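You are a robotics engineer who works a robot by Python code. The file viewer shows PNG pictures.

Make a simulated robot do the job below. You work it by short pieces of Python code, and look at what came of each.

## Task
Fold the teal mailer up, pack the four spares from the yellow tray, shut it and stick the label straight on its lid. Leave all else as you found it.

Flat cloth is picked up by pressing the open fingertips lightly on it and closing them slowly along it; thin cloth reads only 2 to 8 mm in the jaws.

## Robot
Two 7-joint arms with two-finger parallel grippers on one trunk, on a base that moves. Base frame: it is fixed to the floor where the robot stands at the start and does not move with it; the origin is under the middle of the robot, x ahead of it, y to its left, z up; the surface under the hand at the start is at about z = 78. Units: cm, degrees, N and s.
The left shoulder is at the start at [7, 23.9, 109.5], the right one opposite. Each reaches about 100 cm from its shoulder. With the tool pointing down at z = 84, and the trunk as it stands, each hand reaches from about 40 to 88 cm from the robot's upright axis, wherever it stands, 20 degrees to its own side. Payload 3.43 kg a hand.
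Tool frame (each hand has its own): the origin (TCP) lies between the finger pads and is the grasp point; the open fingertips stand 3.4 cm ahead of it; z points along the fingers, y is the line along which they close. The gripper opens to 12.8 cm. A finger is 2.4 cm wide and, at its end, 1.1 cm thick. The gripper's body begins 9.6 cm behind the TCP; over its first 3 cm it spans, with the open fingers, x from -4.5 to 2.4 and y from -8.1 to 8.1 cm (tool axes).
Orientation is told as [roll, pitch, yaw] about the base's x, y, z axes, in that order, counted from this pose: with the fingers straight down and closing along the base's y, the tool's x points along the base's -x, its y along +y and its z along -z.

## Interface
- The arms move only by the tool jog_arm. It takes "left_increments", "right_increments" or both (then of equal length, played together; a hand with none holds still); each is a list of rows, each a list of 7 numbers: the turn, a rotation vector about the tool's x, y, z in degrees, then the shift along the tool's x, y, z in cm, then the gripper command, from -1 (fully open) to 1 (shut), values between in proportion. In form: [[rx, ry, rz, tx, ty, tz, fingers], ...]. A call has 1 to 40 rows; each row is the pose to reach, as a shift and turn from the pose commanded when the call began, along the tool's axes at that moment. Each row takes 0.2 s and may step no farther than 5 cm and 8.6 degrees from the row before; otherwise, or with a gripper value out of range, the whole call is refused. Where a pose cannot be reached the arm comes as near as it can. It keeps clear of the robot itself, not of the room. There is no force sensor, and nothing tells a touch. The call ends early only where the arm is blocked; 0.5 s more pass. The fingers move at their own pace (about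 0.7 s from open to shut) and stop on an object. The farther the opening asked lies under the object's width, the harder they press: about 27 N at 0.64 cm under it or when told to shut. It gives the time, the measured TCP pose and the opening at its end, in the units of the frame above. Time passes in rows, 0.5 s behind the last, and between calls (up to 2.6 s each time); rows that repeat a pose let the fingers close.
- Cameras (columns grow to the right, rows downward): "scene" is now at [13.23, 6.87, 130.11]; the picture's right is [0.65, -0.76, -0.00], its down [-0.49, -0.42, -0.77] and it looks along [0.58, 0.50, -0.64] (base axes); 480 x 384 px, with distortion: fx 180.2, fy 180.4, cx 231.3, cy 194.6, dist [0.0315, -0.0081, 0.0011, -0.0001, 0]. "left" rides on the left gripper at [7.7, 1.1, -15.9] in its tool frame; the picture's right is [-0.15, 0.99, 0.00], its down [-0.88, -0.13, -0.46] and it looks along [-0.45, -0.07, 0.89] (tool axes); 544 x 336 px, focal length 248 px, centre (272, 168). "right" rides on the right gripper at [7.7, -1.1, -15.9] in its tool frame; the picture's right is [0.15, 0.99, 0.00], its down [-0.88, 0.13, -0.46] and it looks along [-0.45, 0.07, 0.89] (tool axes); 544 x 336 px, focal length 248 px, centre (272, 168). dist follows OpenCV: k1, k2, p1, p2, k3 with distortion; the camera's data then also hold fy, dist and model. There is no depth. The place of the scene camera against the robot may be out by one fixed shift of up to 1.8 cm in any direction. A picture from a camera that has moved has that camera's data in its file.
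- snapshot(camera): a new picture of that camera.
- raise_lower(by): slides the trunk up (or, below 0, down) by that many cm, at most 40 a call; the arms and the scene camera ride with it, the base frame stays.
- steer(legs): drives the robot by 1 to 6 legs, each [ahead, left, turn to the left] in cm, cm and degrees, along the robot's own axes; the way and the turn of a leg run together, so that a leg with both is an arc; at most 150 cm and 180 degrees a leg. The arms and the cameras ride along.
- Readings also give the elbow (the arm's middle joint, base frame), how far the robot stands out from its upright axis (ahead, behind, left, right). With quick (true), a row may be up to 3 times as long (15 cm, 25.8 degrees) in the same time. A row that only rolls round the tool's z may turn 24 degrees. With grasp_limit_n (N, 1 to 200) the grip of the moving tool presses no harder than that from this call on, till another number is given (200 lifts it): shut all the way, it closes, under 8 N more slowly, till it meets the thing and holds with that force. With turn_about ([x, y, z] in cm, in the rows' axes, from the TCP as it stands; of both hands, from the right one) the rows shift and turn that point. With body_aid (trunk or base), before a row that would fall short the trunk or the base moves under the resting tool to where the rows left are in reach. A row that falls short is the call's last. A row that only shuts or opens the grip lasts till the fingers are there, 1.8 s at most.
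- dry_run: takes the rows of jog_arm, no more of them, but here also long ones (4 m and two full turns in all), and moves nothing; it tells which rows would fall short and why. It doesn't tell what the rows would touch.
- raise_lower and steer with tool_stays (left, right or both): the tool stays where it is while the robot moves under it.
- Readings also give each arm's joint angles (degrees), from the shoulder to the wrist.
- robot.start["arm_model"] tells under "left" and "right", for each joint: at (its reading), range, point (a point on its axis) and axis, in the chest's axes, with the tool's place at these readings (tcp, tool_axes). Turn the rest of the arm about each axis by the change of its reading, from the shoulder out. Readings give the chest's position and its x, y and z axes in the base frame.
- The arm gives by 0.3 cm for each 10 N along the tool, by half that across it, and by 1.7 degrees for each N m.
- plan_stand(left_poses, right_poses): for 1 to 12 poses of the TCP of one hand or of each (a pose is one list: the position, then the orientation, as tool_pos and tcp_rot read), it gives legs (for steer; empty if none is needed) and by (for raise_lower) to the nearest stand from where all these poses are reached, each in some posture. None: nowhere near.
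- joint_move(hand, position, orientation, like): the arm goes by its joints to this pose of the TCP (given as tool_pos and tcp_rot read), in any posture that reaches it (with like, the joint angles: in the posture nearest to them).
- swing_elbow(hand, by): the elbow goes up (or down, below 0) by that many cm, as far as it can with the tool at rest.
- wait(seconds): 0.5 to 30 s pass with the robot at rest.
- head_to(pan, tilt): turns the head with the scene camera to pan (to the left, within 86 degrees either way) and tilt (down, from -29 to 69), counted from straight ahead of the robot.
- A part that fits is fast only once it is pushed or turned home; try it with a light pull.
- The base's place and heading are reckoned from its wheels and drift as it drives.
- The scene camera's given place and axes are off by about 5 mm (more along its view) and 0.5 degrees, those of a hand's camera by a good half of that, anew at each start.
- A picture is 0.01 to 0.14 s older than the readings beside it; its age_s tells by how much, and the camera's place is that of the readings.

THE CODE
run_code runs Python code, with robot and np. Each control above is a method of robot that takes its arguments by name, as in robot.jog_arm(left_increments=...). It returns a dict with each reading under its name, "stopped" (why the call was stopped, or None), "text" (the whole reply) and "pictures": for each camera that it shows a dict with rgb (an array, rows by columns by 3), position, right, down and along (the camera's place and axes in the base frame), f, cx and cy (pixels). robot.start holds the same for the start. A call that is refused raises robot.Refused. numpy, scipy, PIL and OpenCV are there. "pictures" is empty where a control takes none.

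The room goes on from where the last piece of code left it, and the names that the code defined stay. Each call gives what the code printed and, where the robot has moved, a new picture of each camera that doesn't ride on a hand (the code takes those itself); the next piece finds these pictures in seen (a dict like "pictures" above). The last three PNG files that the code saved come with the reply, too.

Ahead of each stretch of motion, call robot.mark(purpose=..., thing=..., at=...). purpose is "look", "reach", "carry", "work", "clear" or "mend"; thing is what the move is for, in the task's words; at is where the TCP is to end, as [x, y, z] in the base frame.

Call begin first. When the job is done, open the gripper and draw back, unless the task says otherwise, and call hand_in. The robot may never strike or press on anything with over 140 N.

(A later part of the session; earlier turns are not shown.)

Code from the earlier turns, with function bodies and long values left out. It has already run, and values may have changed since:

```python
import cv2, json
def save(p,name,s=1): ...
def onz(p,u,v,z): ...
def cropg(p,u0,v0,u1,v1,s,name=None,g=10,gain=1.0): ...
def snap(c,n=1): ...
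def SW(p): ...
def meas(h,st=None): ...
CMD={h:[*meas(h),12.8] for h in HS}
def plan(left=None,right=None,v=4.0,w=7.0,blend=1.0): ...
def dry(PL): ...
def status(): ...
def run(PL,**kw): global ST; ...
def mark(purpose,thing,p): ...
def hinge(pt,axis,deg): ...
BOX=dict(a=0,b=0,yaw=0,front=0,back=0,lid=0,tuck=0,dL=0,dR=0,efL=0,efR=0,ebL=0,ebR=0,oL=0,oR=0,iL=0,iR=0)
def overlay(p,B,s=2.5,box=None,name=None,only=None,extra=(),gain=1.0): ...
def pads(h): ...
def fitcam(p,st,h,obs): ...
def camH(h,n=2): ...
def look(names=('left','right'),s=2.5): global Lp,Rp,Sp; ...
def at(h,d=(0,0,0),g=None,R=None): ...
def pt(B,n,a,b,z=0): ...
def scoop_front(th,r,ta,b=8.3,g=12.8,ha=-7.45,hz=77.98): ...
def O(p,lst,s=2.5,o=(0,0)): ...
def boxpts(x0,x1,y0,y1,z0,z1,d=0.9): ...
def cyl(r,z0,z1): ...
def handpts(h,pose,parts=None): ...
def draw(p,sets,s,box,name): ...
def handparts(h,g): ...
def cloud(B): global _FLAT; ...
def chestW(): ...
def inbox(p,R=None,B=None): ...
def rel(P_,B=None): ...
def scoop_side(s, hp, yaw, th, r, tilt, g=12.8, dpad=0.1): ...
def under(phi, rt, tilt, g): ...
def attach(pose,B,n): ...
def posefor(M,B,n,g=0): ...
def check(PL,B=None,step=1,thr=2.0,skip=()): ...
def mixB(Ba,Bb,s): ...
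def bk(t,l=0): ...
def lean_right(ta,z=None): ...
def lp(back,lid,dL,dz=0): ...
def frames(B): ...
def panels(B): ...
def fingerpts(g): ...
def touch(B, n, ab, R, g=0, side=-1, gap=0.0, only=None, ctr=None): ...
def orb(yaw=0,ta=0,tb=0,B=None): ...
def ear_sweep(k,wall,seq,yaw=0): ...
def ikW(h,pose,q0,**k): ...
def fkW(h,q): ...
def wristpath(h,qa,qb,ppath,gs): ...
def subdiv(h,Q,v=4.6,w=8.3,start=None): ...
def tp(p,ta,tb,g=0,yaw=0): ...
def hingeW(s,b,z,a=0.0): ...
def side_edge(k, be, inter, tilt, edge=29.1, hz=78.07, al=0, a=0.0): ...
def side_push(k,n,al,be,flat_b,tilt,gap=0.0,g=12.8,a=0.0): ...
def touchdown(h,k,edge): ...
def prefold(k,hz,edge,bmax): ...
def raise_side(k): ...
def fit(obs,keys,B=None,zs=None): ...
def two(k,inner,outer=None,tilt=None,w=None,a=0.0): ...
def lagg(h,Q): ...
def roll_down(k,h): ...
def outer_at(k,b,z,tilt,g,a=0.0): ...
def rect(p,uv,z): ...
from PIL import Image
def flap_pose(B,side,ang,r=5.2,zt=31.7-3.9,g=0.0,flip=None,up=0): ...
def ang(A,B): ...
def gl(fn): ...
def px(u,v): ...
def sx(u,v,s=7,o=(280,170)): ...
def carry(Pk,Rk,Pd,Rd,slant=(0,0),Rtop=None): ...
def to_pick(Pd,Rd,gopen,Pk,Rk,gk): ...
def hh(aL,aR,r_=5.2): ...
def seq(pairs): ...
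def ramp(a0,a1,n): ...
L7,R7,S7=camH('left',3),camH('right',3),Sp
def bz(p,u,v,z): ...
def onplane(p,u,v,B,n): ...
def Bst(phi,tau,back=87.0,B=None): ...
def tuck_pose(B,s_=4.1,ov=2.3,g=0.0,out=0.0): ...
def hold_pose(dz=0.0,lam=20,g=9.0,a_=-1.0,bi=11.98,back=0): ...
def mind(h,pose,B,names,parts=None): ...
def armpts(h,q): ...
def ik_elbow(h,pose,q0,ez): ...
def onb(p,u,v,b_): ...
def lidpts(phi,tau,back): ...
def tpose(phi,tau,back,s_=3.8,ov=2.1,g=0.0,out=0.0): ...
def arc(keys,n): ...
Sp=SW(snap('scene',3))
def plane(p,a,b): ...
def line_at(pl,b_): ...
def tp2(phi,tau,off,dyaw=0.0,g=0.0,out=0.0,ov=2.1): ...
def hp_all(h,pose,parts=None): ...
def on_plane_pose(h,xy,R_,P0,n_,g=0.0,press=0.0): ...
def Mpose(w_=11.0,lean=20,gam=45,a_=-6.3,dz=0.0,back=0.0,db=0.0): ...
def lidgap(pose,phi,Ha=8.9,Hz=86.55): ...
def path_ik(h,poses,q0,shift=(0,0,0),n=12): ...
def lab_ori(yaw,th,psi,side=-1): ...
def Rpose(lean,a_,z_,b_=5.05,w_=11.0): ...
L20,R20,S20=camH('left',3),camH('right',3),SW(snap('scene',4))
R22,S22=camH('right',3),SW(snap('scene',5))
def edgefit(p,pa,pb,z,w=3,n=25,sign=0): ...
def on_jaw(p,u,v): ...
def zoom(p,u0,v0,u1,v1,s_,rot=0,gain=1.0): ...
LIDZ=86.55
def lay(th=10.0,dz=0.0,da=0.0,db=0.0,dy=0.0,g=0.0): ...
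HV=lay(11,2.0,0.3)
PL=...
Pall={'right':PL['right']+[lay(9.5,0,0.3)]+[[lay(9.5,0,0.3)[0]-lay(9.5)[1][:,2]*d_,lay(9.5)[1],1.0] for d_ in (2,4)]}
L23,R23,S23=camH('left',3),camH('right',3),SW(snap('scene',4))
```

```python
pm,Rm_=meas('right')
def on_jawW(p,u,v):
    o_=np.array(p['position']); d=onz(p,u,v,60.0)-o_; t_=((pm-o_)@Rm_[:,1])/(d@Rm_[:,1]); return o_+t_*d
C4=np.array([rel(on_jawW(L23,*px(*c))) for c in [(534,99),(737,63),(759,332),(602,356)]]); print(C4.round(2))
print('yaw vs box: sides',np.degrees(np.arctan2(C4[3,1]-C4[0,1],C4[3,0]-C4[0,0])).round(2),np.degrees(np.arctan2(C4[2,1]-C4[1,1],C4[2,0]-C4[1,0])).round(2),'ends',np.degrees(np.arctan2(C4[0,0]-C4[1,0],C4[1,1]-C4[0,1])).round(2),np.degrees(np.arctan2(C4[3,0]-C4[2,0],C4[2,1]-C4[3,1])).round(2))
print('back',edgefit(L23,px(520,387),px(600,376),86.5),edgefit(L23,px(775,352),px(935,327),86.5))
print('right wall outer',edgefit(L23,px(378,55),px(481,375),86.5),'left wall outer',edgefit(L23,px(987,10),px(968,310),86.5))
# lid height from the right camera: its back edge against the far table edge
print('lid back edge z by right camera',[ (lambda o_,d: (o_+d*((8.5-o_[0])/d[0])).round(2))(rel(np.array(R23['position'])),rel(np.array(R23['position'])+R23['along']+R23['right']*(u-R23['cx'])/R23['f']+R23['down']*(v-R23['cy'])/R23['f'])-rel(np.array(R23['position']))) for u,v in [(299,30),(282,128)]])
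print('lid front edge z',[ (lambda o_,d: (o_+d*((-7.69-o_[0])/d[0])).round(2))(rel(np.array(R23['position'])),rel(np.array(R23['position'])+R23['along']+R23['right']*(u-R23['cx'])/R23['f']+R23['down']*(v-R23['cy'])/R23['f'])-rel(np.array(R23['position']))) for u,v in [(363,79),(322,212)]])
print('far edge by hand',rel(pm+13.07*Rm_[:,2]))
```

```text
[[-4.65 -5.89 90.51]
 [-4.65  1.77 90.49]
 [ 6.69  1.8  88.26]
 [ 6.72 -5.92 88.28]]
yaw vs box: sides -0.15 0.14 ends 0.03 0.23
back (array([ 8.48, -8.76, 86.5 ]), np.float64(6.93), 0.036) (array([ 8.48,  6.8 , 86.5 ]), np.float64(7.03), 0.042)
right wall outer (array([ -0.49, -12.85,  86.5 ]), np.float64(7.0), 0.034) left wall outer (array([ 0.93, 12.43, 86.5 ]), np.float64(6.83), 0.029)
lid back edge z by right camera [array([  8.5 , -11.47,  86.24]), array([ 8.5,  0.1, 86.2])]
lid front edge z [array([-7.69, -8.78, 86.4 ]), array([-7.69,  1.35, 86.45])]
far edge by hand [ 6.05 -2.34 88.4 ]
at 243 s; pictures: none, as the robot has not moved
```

```python
L1=lay(9.5,-0.22,-0.15)
LP=[inbox([6.0,-2.15,86.58+3.4]),orb(0),0.0]
PL=plan(right=[(lay(10,0.6,-0.15)[0],lay(10)[1],0.0,0.8),(L1[0],L1[1],0.0,0.4)],left=[(LP[0]+[0,0,2.2],LP[1],0.0,2.6),(LP[0],LP[1],0.0,0.8)],v=2.6)
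print(len(PL['right']),len(PL['left'])); check(PL,BOX,thr=4,skip=('lid','tuck','front','back','dL','dR'))
d_=dry(PL)['text']; print(d_[:100])
if 'every row' in d_:
    mark('carry','label onto the lid',L1[0])
    run(PL)
L24,R24,S24=camH('left',3),camH('right',3),SW(snap('scene',4))
Image.fromarray(L24['rgb'].astype(np.uint8)).resize((1360,840),Image.LANCZOS).save('a.png')
cropg(S24,180,205,290,310,9,'b.png',10,gain=1.2)
cropg(R24,225,45,335,195,7,'c.png',10,gain=1.3)
```

```text
8 8
0 r IK e0.0 m0 q[  37   29 -109  122  129   97 -172]
1 r IK e0.0 m1 q[  37   29 -109  121  128   97 -171]
2 r IK e0.0 m1 q[  37   29 -109  120  127   97 -171]
3 r IK e0.0 m2 q[  36   29 -109  119  127   96 -170]
4 r IK e0.0 m2 q[  36   29 -110  119  127   96 -170]
5 r IK e0.0 m3 q[  36   29 -110  118  126   96 -169]
6 r IK e0.0 m3 q[  36   29 -110  118  126   96 -169]
7 r IK e0.0 m3 q[  36   29 -110  117  126   96 -169]
end q {'left': (array([  86,    3, -117,   82,   90,  -62,   87]), array([ -5.,  22., 129.])), 'right': (array([  36,   29, -110,  117,  126,   96, -169]), array([-26., -43., 101.]))}
8 rows; every row is in reach
every row is in reach
["left joints allow a turn about the tool's z of: [250.0, -80.0]", "right joints allow a turn about the tool's z of: [360.0, -20.0]"]
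left p [ 2.99 -6.12 90.08] err [-0.1   0.17  0.1 ] rot err [ 0.5  0.2 -0. ] w 0.02 q [  86    3 -117   83   90  -63   88] elb [ -5.  23. 129.]
right p [-9.99 -7.84 88.47] err [-0.33 -0.04 -0.02] rot err [ 0.1 -0.2 -0.2] w 0.0 q [  35   29 -110  118  125   97 -169] elb [-26. -43. 101.]
t 245.1 chest z 133.43
at 245 s; pictures: scene, a.png, b.png, c.png
```

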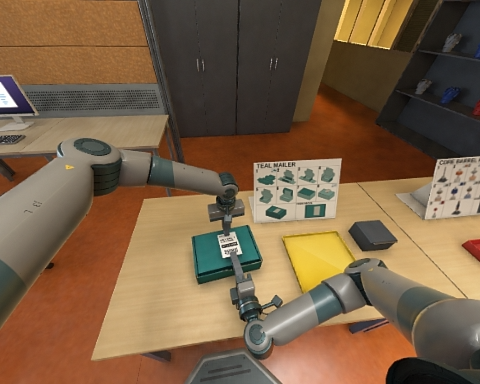

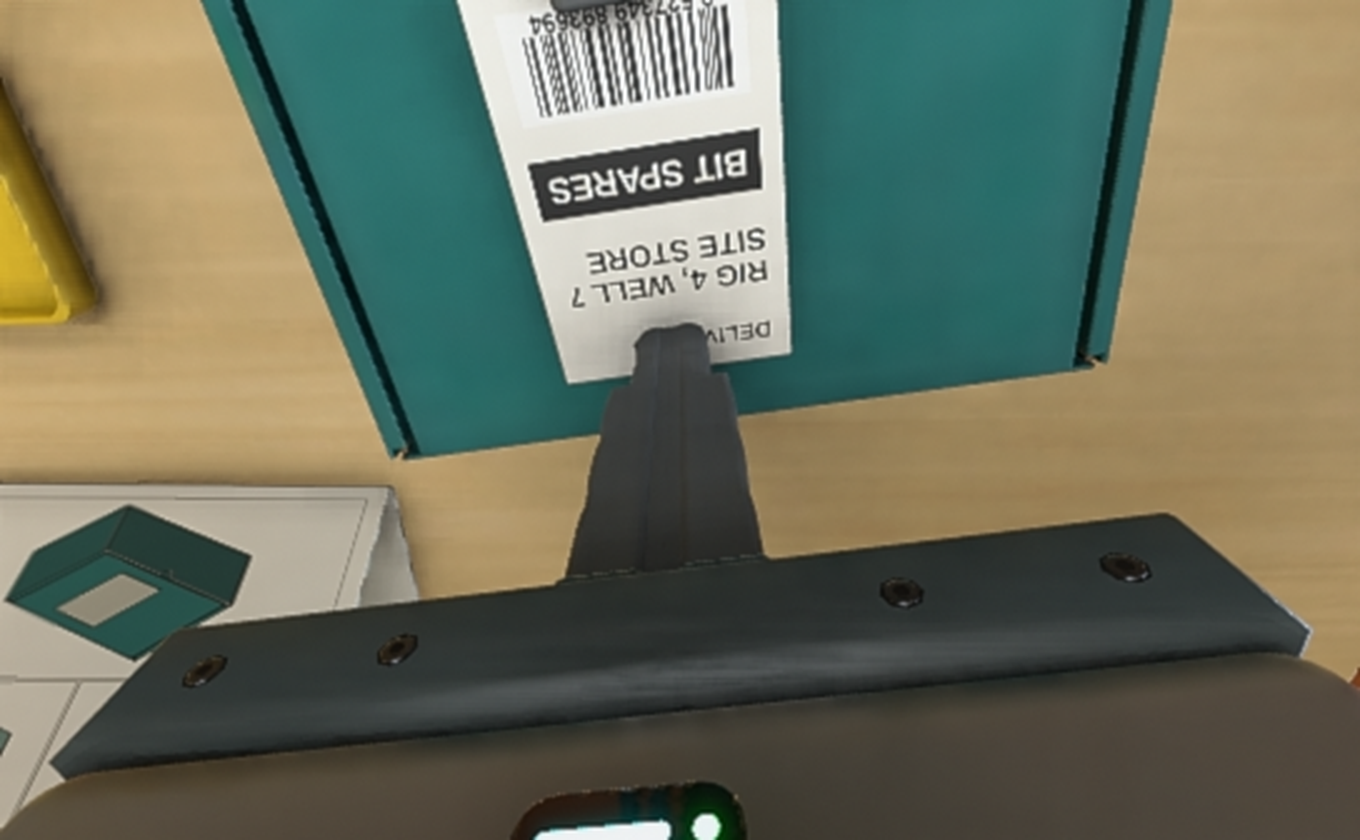

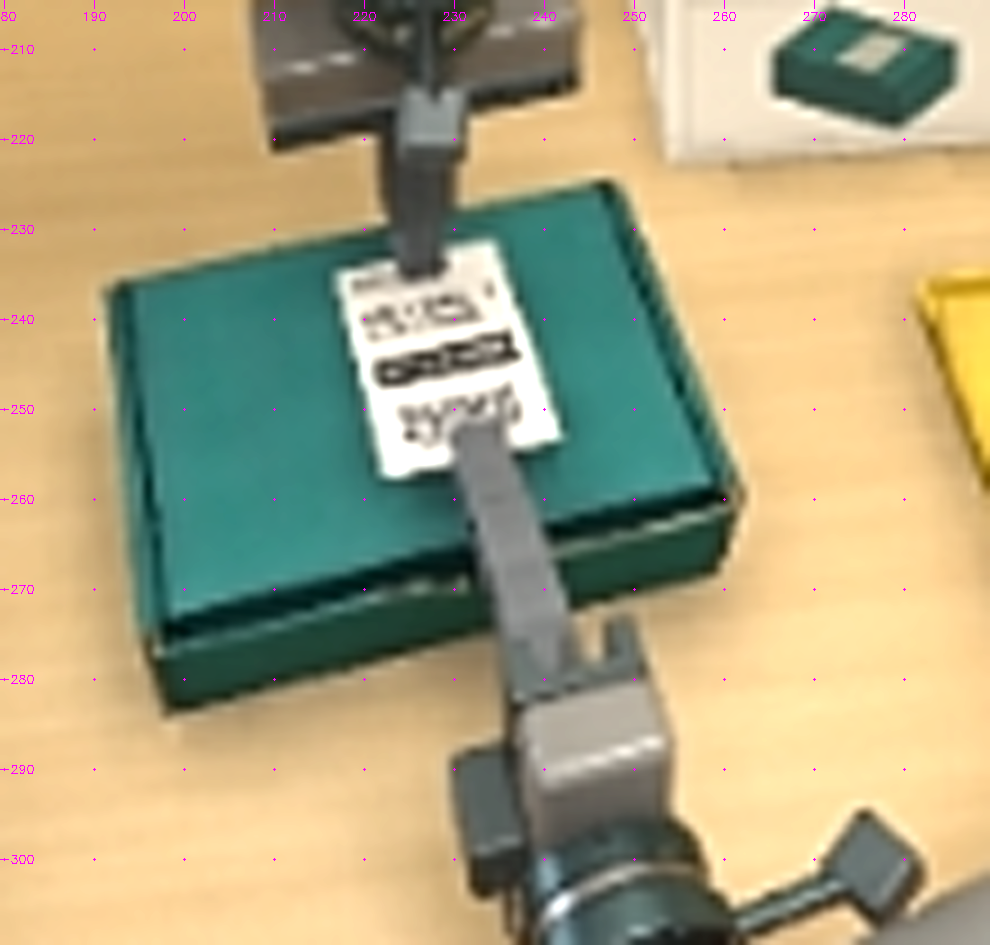

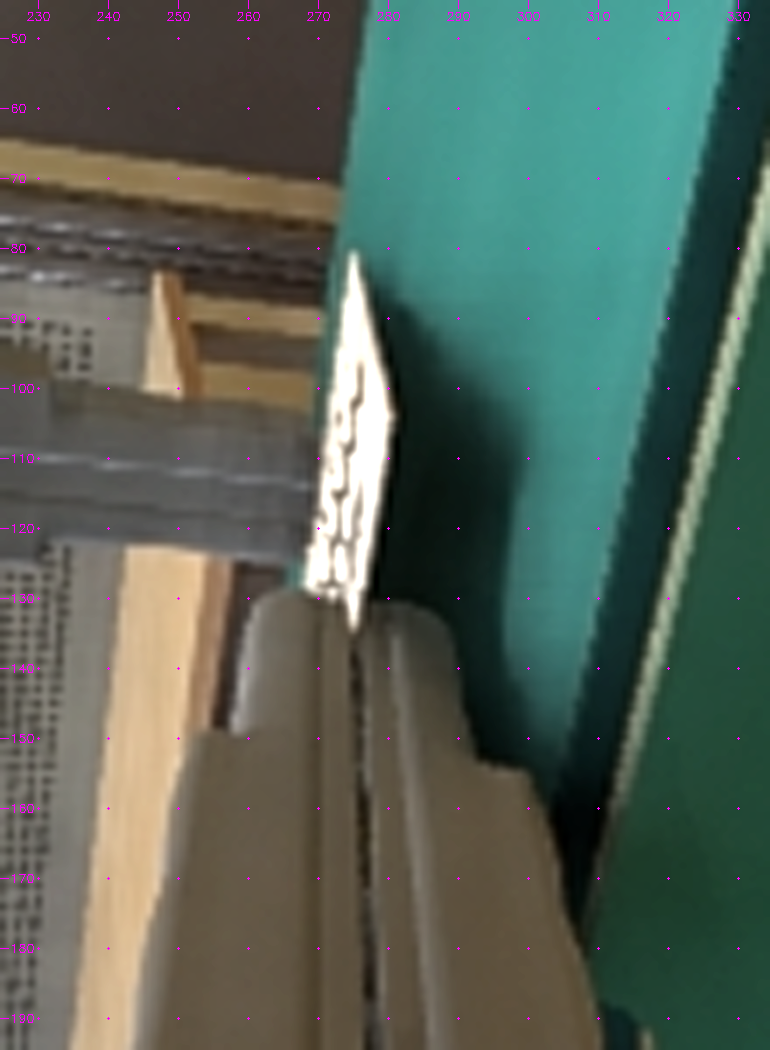

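```python
c=CMD['right']; zt_=c[1][:,2]; up_=-c[1][:,1]; print(up_)
cl=CMD['left']
Rr=[[c[0],c[1],0.0],[c[0]+0.15*up_,c[1],0.0],[c[0]+0.3*up_,c[1],0.8],[c[0]+0.35*up_,c[1],0.8]]+[[c[0]+0.35*up_-d_*zt_,c[1],0.8] for d_ in (0.6,1.5,2.6,4.0,5.5)]
Ll=[[cl[0]+[0,0,d_],cl[1],0.0] for d_ in (-0.15,-0.22,-0.22,-0.22,-0.25,-0.3,-0.35,-0.4,-0.4)]
PL={'right':Rr,'left':Ll}; d_=dry(PL)['text']; print(d_[:100])
if 'every row' in d_:
    mark('clear','label (left hand holds it on the lid)',Rr[-1][0])
    run(PL)
L25,R25,S25=camH('left',3),camH('right',3),SW(snap('scene',4))
Image.fromarray(L25['rgb'].astype(np.uint8)).resize((1360,840),Image.LANCZOS).save('a.png')
cropg(S25,180,205,290,310,9,'b.png',10,gain=1.2)
cropg(R25,235,35,345,185,7,'c.png',10,gain=1.1)
```

```text
[0.16 0.02 0.99]
9 rows; every row is in reach
every row is in reach
["left joints allow a turn about the tool's z of: [250.0, -80.0]", "right joints allow a turn about the tool's z of: [360.0, -10.0]"]
left p [ 2.93 -6.14 89.76] err [-0.17  0.15  0.18] rot err [ 0.4  0.  -0. ] w 0.02 q [  86    2 -118   82   90  -62   88] elb [ -6.  22. 129.]
right p [-15.39  -8.34  89.55] err [-0.4   0.11 -0.19] rot err [ 0.1 -0.1 -0.2] w 0.81 q [  31   29 -113  122  119  101 -172] elb [-29. -43. 100.]
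t 247.4 chest z 133.84
at 247 s; pictures: scene, a.png, b.png, c.png
```

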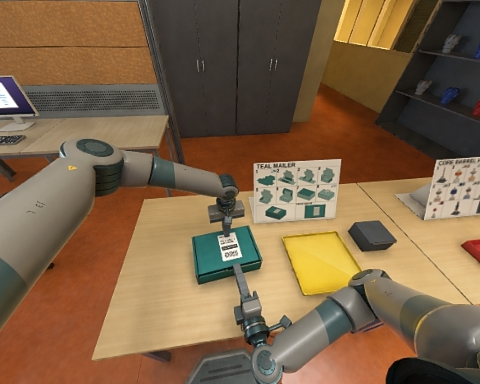

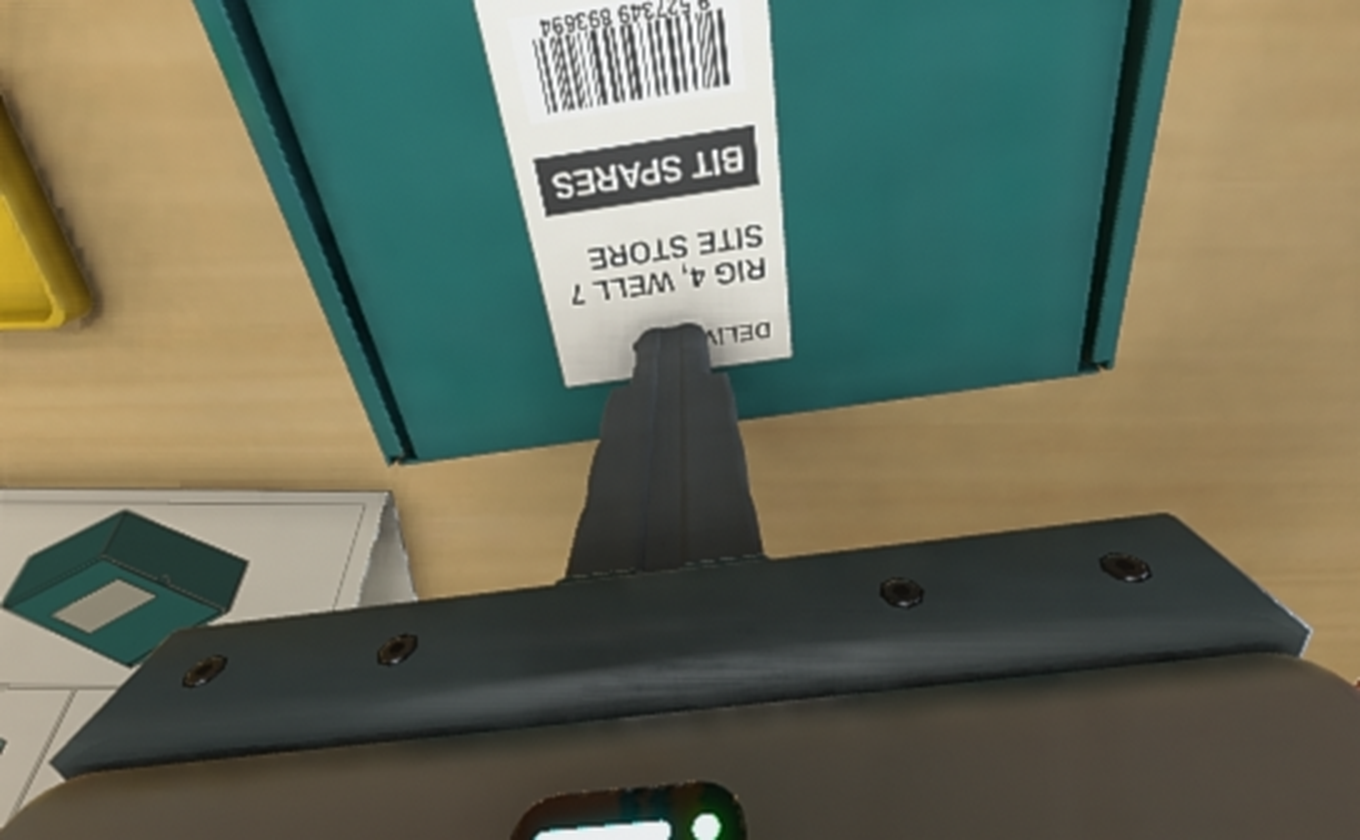

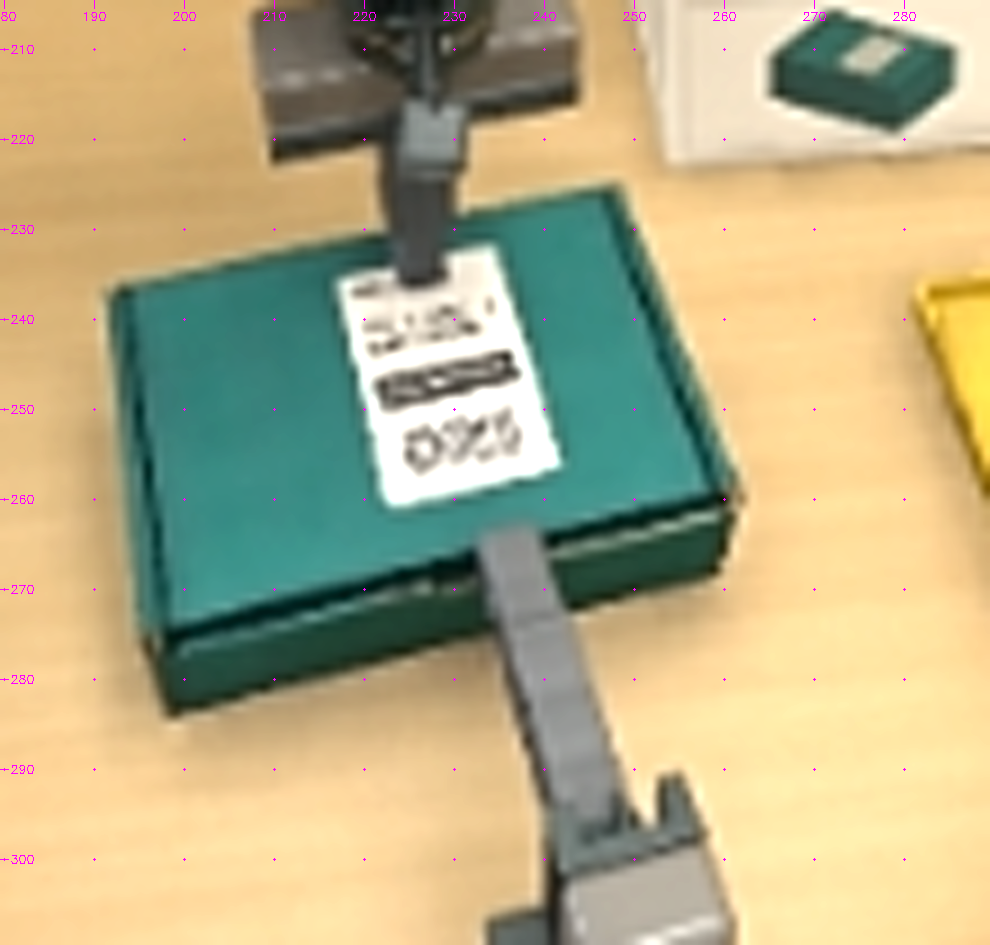

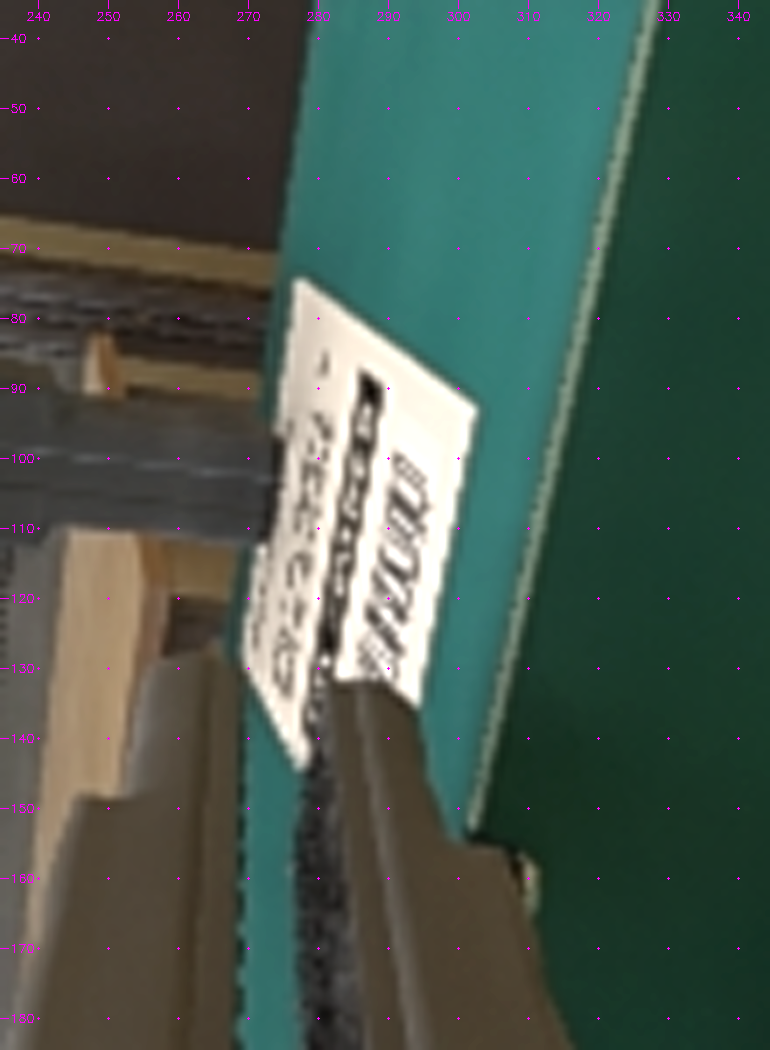

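```python
Rl=orb(0); W_=3.6
def LPz(a_,z_,g=W_): return [inbox([a_+0.12,-2.2,z_+3.4]),Rl,g]
def surf(a_): return 86.48-(8.5-a_)*0.043
Ll=[LPz(6.0,86.9,0.0),LPz(5.5,87.8,0.0),LPz(4.8,87.8,2.0)]
for i,a_ in enumerate((4.6,0.4,-3.8)):
    s_=surf(a_)
    Ll+=[LPz(a_,87.3),LPz(a_,s_+0.2),LPz(a_,s_-0.3),LPz(a_,s_-0.45),LPz(a_,s_-0.45),LPz(a_,s_-0.45)]
    if i<2: Ll+=[LPz(a_,s_+0.5),LPz(a_-0.6,87.6),LPz(a_-3.2,87.8)]
c=CMD['right']
RH=[np.array([-17.0,-30.0,101.0]),lab_ori(12,16,0),3.0]
Pr=plan(right=[(c[0]+[-1.5,-3,3.5],c[1],1.2),tuple(RH)],v=2.5)['right']
PL={'left':Ll,'right':Pr+[Pr[-1]]*(len(Ll)-len(Pr))}
check(PL,BOX,thr=3,skip=('lid','tuck','back','dL','dR')); d_=dry(PL)['text']; print(len(Ll),d_[:200])
```

```text
0 r IK e0.0 m0 q[  33   30 -114  124  120  103 -172]
1 r IK e0.0 m0 q[  36   31 -118  128  120  106 -172]
2 r IK e0.0 m0 q[  38   33 -121  131  120  107 -172]
3 r IK e0.0 m0 q[  39   37 -122  134  120  106 -172]
4 r IK e0.0 m1 q[  41   40 -123  137  120  104 -171]
5 r IK e0.0 m2 q[  42   44 -124  139  119  102 -170]
6 r IK e0.0 m3 q[  44   49 -126  141  119  100 -168]
7 r IK e0.0 m1 q[  46   53 -128  143  119   97 -167]
8 r IK e0.2 m0 q[  48   58 -130  144  118   93 -164]
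9 r IK e0.7 m0 q[  52   63 -133  144  116   89 -161]
10 r IK e1.0 m0 q[  57   67 -138  144  115   84 -157]
11 r IK e1.1 m0 q[  61   69 -142  144  114   83 -155]
12 r IK e1.1 m0 q[  64   68 -145  144  114   84 -155]
13 r IK e1.1 m0 q[  65   67 -147  144  114   85 -154]
14 r IK e1.1 m0 q[  65   67 -147  144  114   85 -154]
15 r IK e1.1 m0 q[  65   67 -147  144  114   85 -154]
16 r IK e1.1 m0 q[  65   67 -147  144  114   85 -154]
17 r IK e1.1 m0 q[  65   67 -147  144  114   85 -154]
18 r IK e1.1 m0 q[  65   67 -147  144  114   85 -154]
19 r IK e1.1 m0 q[  65   67 -147  144  114   85 -154]
20 r IK e1.1 m0 q[  65   67 -147  144  114   85 -154]
21 r IK e1.1 m0 q[  65   67 -147  144  114   85 -154]
22 r IK e1.1 m0 q[  65   67 -147  144  114   85 -154]
23 r IK e1.1 m0 q[  65   67 -147  144  114   85 -154]
24 r IK e1.1 m0 q[  65   67 -147  144  114   85 -154]
25 r IK e1.1 m0 q[  65   67 -147  144  114   85 -154]
26 r IK e1.1 m0 q[  65   67 -147  144  114   85 -154]
end q {'left': (array([  87,    1, -121,   97,   82,  -60,  105]), array([ -6.,  22., 130.])), 'right': (array([  65,   67, -147,  144,  114,   85, -154]), array([-32., -64., 124.]))}
27 rows; right hand would fall short: row 9, 10, 11, 12, 13, 14, 15, 16, 17, 18, 19, 20, 21, 22, 23, 24, 25, 26, 27 (row 9: joint 4 at its end (1 is at the shoulder); short by 2.2 cm and 1.0 degrees; the last pose is in reach with the trunk moved by 5.0 cm; with body_aid the robot looks for a place from which the rows are in reach)
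27 right hand would fall short: row 9, 10, 11, 12, 13, 14, 15, 16, 17, 18, 19, 20, 21, 22, 23, 24, 25, 26, 27 (row 9: joint 4 at its end (1 is at the shoulder); short by 2.2 cm and 1.0 degrees; the last
at 247 s; pictures: scene
```

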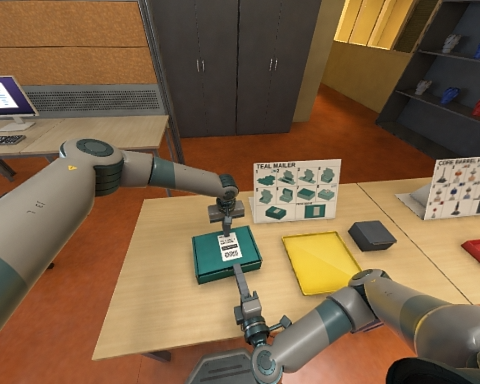

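```python
RH=[np.array([-15.0,-33.0,94.0]),lab_ori(12,12,0),3.0]
Pr=plan(right=[(c[0]+[-1.2,-3,2.6],c[1],1.2),tuple(RH)],v=2.5)['right']
PL={'left':Ll,'right':Pr+[Pr[-1]]*(len(Ll)-len(Pr))}
print([mind('right',q,BOX,['lid','front','oR']) for q in Pr[:8:2]], min(hp_all('right',q)[:,2].min() for q in Pr))
d_=dry(PL)['text']; print(d_[:200])
if 'every row' in d_:
    mark('work','label, pressed onto the lid',Ll[-1][0])
    run(PL)
L26,R26,S26=camH('left',3),camH('right',3),SW(snap('scene',4))
Image.fromarray(L26['rgb'].astype(np.uint8)).resize((1360,840),Image.LANCZOS).save('a.png')
cropg(S26,180,205,290,310,9,'b.png',10,gain=1.2)
Image.fromarray(R26['rgb'].astype(np.uint8)).resize((1360,840),Image.LANCZOS).save('c.png')
```

```text
[{'lid': 3.07, 'front': 2.25, 'oR': 8.7}, {'lid': 5.16, 'front': 4.34, 'oR': 6.43}, {'lid': 5.59, 'front': 4.7, 'oR': 4.85}, {'lid': 6.87, 'front': 5.62, 'oR': 5.68}] 85.13344734585453
27 rows; every row is in reach
every row is in reach
["left joints allow a turn about the tool's z of: [270.0, -70.0]", "right joints allow a turn about the tool's z of: [320.0, -20.0]"]
left p [-6.72 -7.42 89.5 ] err [-0.21  0.09  0.6 ] rot err [ 0.3 -0.4  0.1] w 3.61 q [  88    2 -120   99   82  -61  107] elb [ -5.  22. 130.]
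right p [-15.46 -33.06  94.09] err [-0.46 -0.06  0.09] rot err [-0.1  0.3 -0.1] w 2.96 q [  46   71 -125  133  110   77 -149] elb [-37. -64. 120.]
t 253.0 chest z 132.85
at 253 s; pictures: scene, a.png, b.png, c.png
```

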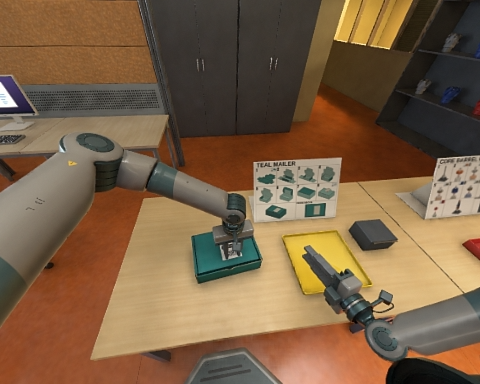

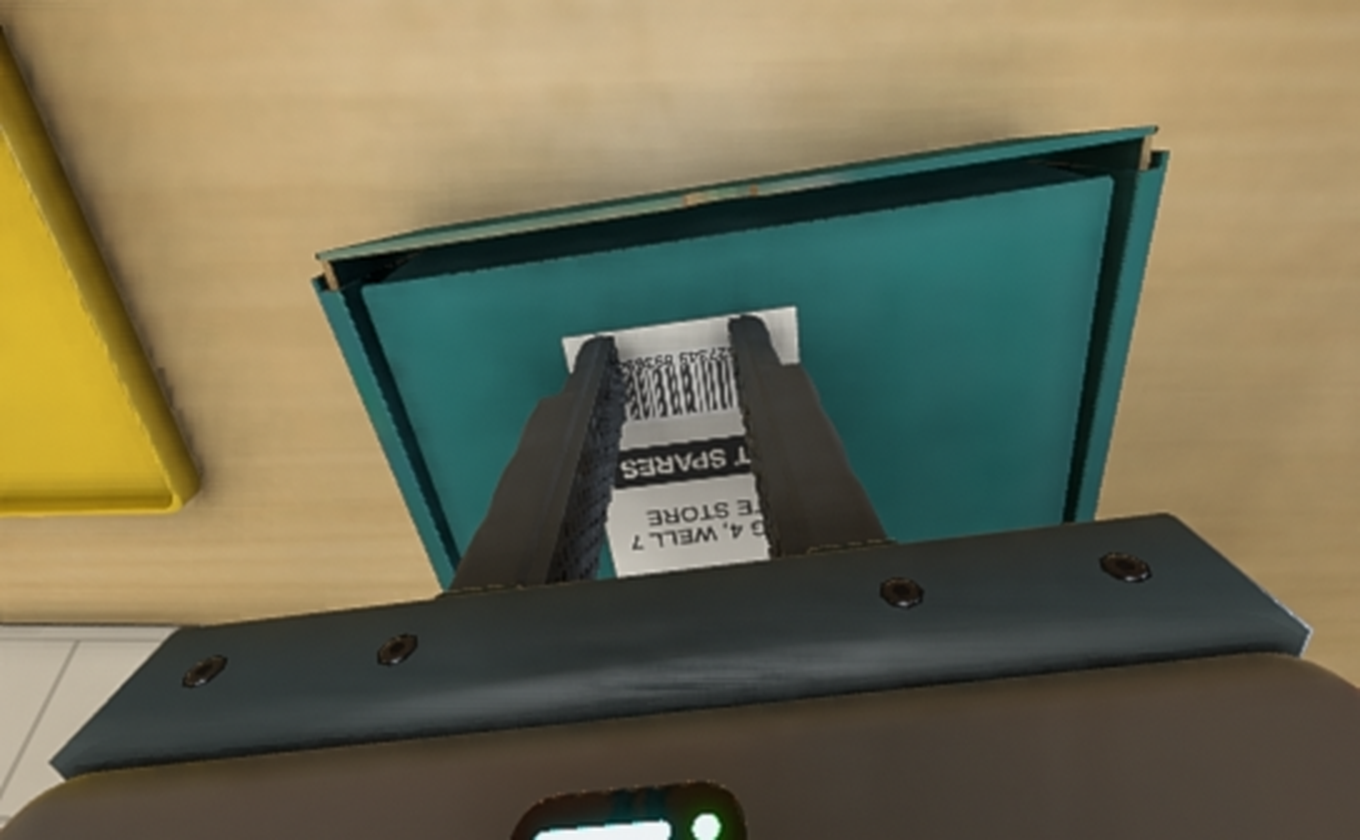

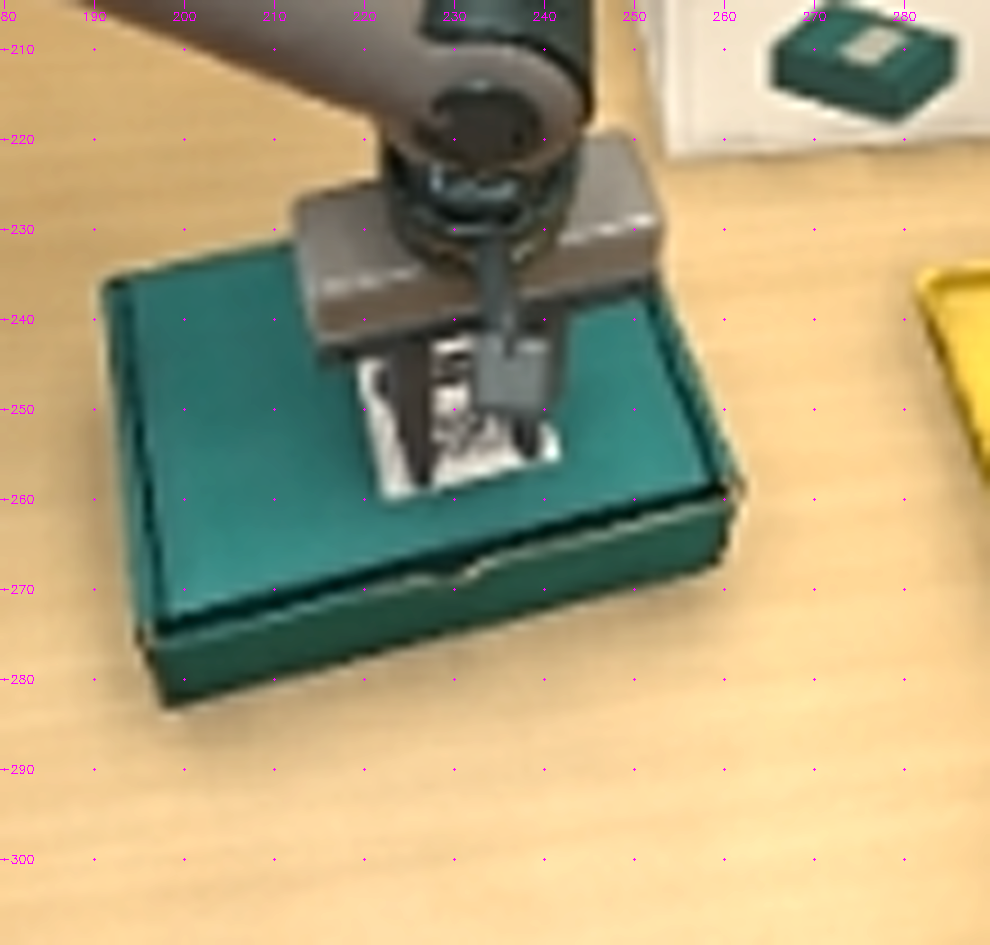

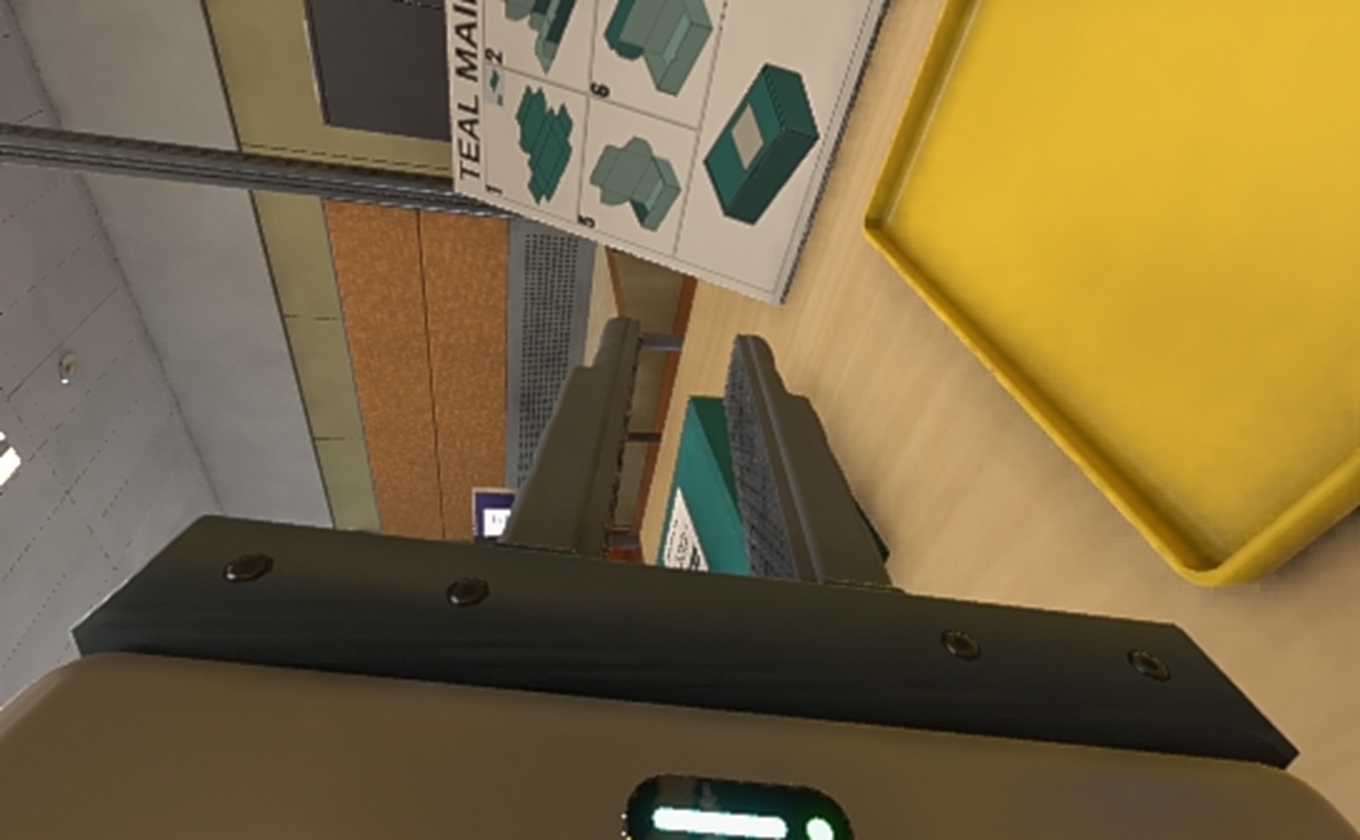

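```python
status()
print(CMD['left'])
print(inbox([3.8,-1.9,101]))
```

```text
left p [-6.72 -7.42 89.5 ] err [-0.21  0.09  0.6 ] rot err [ 0.3 -0.4  0.1] w 3.61 q [  88    2 -120   99   82  -61  107] elb [ -5.  22. 130.]
right p [-15.46 -33.06  94.09] err [-0.46 -0.06  0.09] rot err [-0.1  0.3 -0.1] w 2.96 q [  46   71 -125  133  110   77 -149] elb [-37. -64. 120.]
t 253.0 chest z 132.85
[array([-6.51, -7.51, 88.9 ]), array([[-0.99, -0.12,  0.  ],
       [-0.12,  0.99,  0.  ],
       [ 0.  ,  0.  , -1.  ]]), 3.6]
[  0.88  -6.31 101.  ]
at 253 s; pictures: none, as the robot has not moved
```

```python
R=CMD['left'][1]
endL=np.array([-1.0,-1.0,104.0])
PL=plan(left=[(CMD['left'][0]+[0,0,4.0],R,3.6),(endL,R,12.8)],
        right=[(CMD['right'][0]+np.array([-0.0,-0.0,0.0]),CMD['right'][1],9.0)],v=4.0)
print({h:len(v) for h,v in PL.items()})
for h in PL:
    print(h,[ (np.round(p[0],1).tolist(),round(p[2],1)) for p in PL[h]])
check(PL,BOX,thr=2.0)
print(dry(PL)['text'])
```

```text
{'left': 6, 'right': 6}
left [([-6.5, -7.5, 90.7], np.float64(3.6)), ([-5.8, -6.6, 93.9], np.float64(4.5)), ([-4.5, -5.2, 96.9], np.float64(6.9)), ([-3.1, -3.5, 99.7], np.float64(9.3)), ([-1.7, -1.8, 102.6], np.float64(11.6)), ([-1.0, -1.0, 104.0], np.float64(12.8))]
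right [([-15.0, -33.0, 94.0], np.float64(3.6)), ([-15.0, -33.0, 94.0], np.float64(4.8)), ([-15.0, -33.0, 94.0], np.float64(6.0)), ([-15.0, -33.0, 94.0], np.float64(7.2)), ([-15.0, -33.0, 94.0], np.float64(8.4)), ([-15.0, -33.0, 94.0], np.float64(9.0))]
0 l.f+-lid 0.9; l.f--lid 0.9
end q {'left': (array([ 101,   13, -113,  103,   96,  -68,   93]), array([ -6.,  30., 140.])), 'right': (array([  46,   71, -125,  133,  111,   76, -149]), array([-37., -64., 120.]))}
6 rows; every row is in reach
every row is in reach
at 253 s; pictures: scene
```

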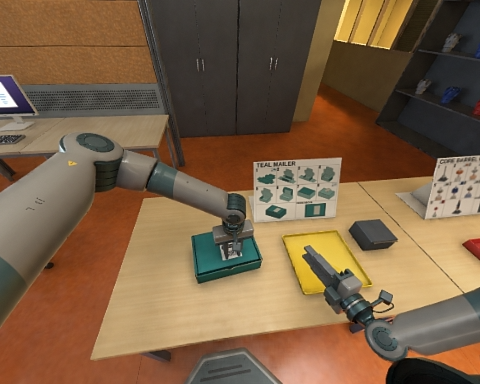

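```python
mark('clear','label on the mailer lid',endL)
run(PL)
look(('left',))
cropg(Sp,150,150,420,330,4,'s.png',g=0)
```

```text
["left joints allow a turn about the tool's z of: [260.0, -80.0]", "right joints allow a turn about the tool's z of: [320.0, -20.0]"]
left p [ -0.96  -1.09 103.98] err [ 0.04 -0.09 -0.02] rot err [0.1 0.  0.1] w 12.78 q [ 101   13 -112  104   96  -69   94] elb [ -6.  30. 140.]
right p [-15.42 -33.09  94.1 ] err [-0.42 -0.09  0.1 ] rot err [ 0.2  0.  -0.2] w 8.99 q [  45   72 -125  133  109   77 -148] elb [-38. -64. 120.]
t 254.6 chest z 132.74
at 255 s; pictures: scene, l.png, s.png
```

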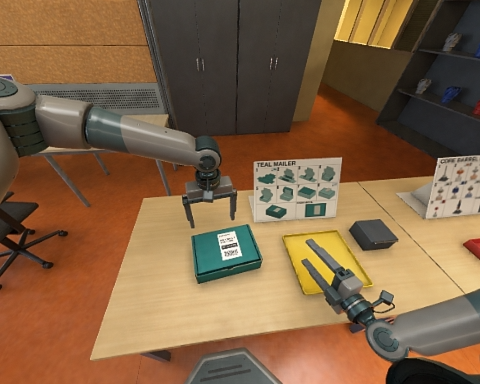

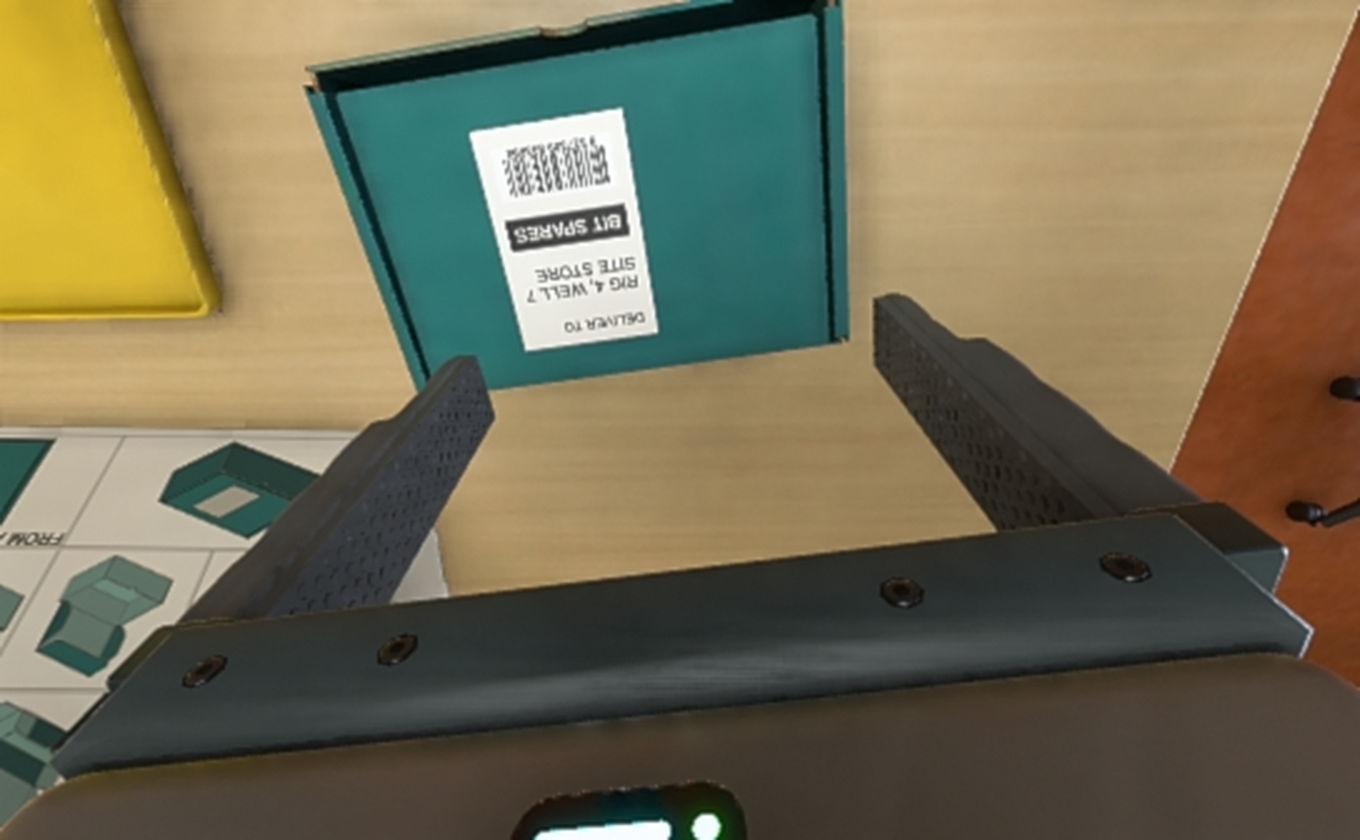

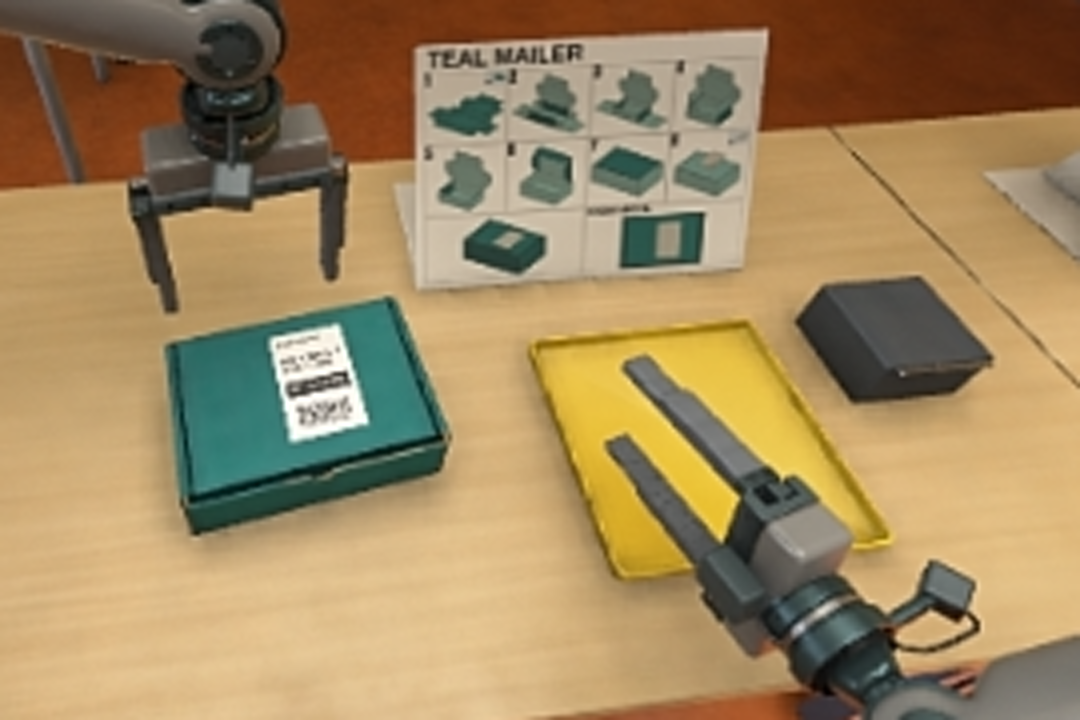

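```python
Lp=camH('left',4); Sp=SW(snap('scene',5))
cropg(Lp,110,0,350,170,6,'l.png',g=10,gain=1.4)
cropg(Sp,185,218,270,290,14,'s.png',g=5,gain=1.4)
Rp=camH('right',3); save(Rp,'r.png',2.5)
```

```text
at 255 s; pictures: l.png, s.png, r.png
```

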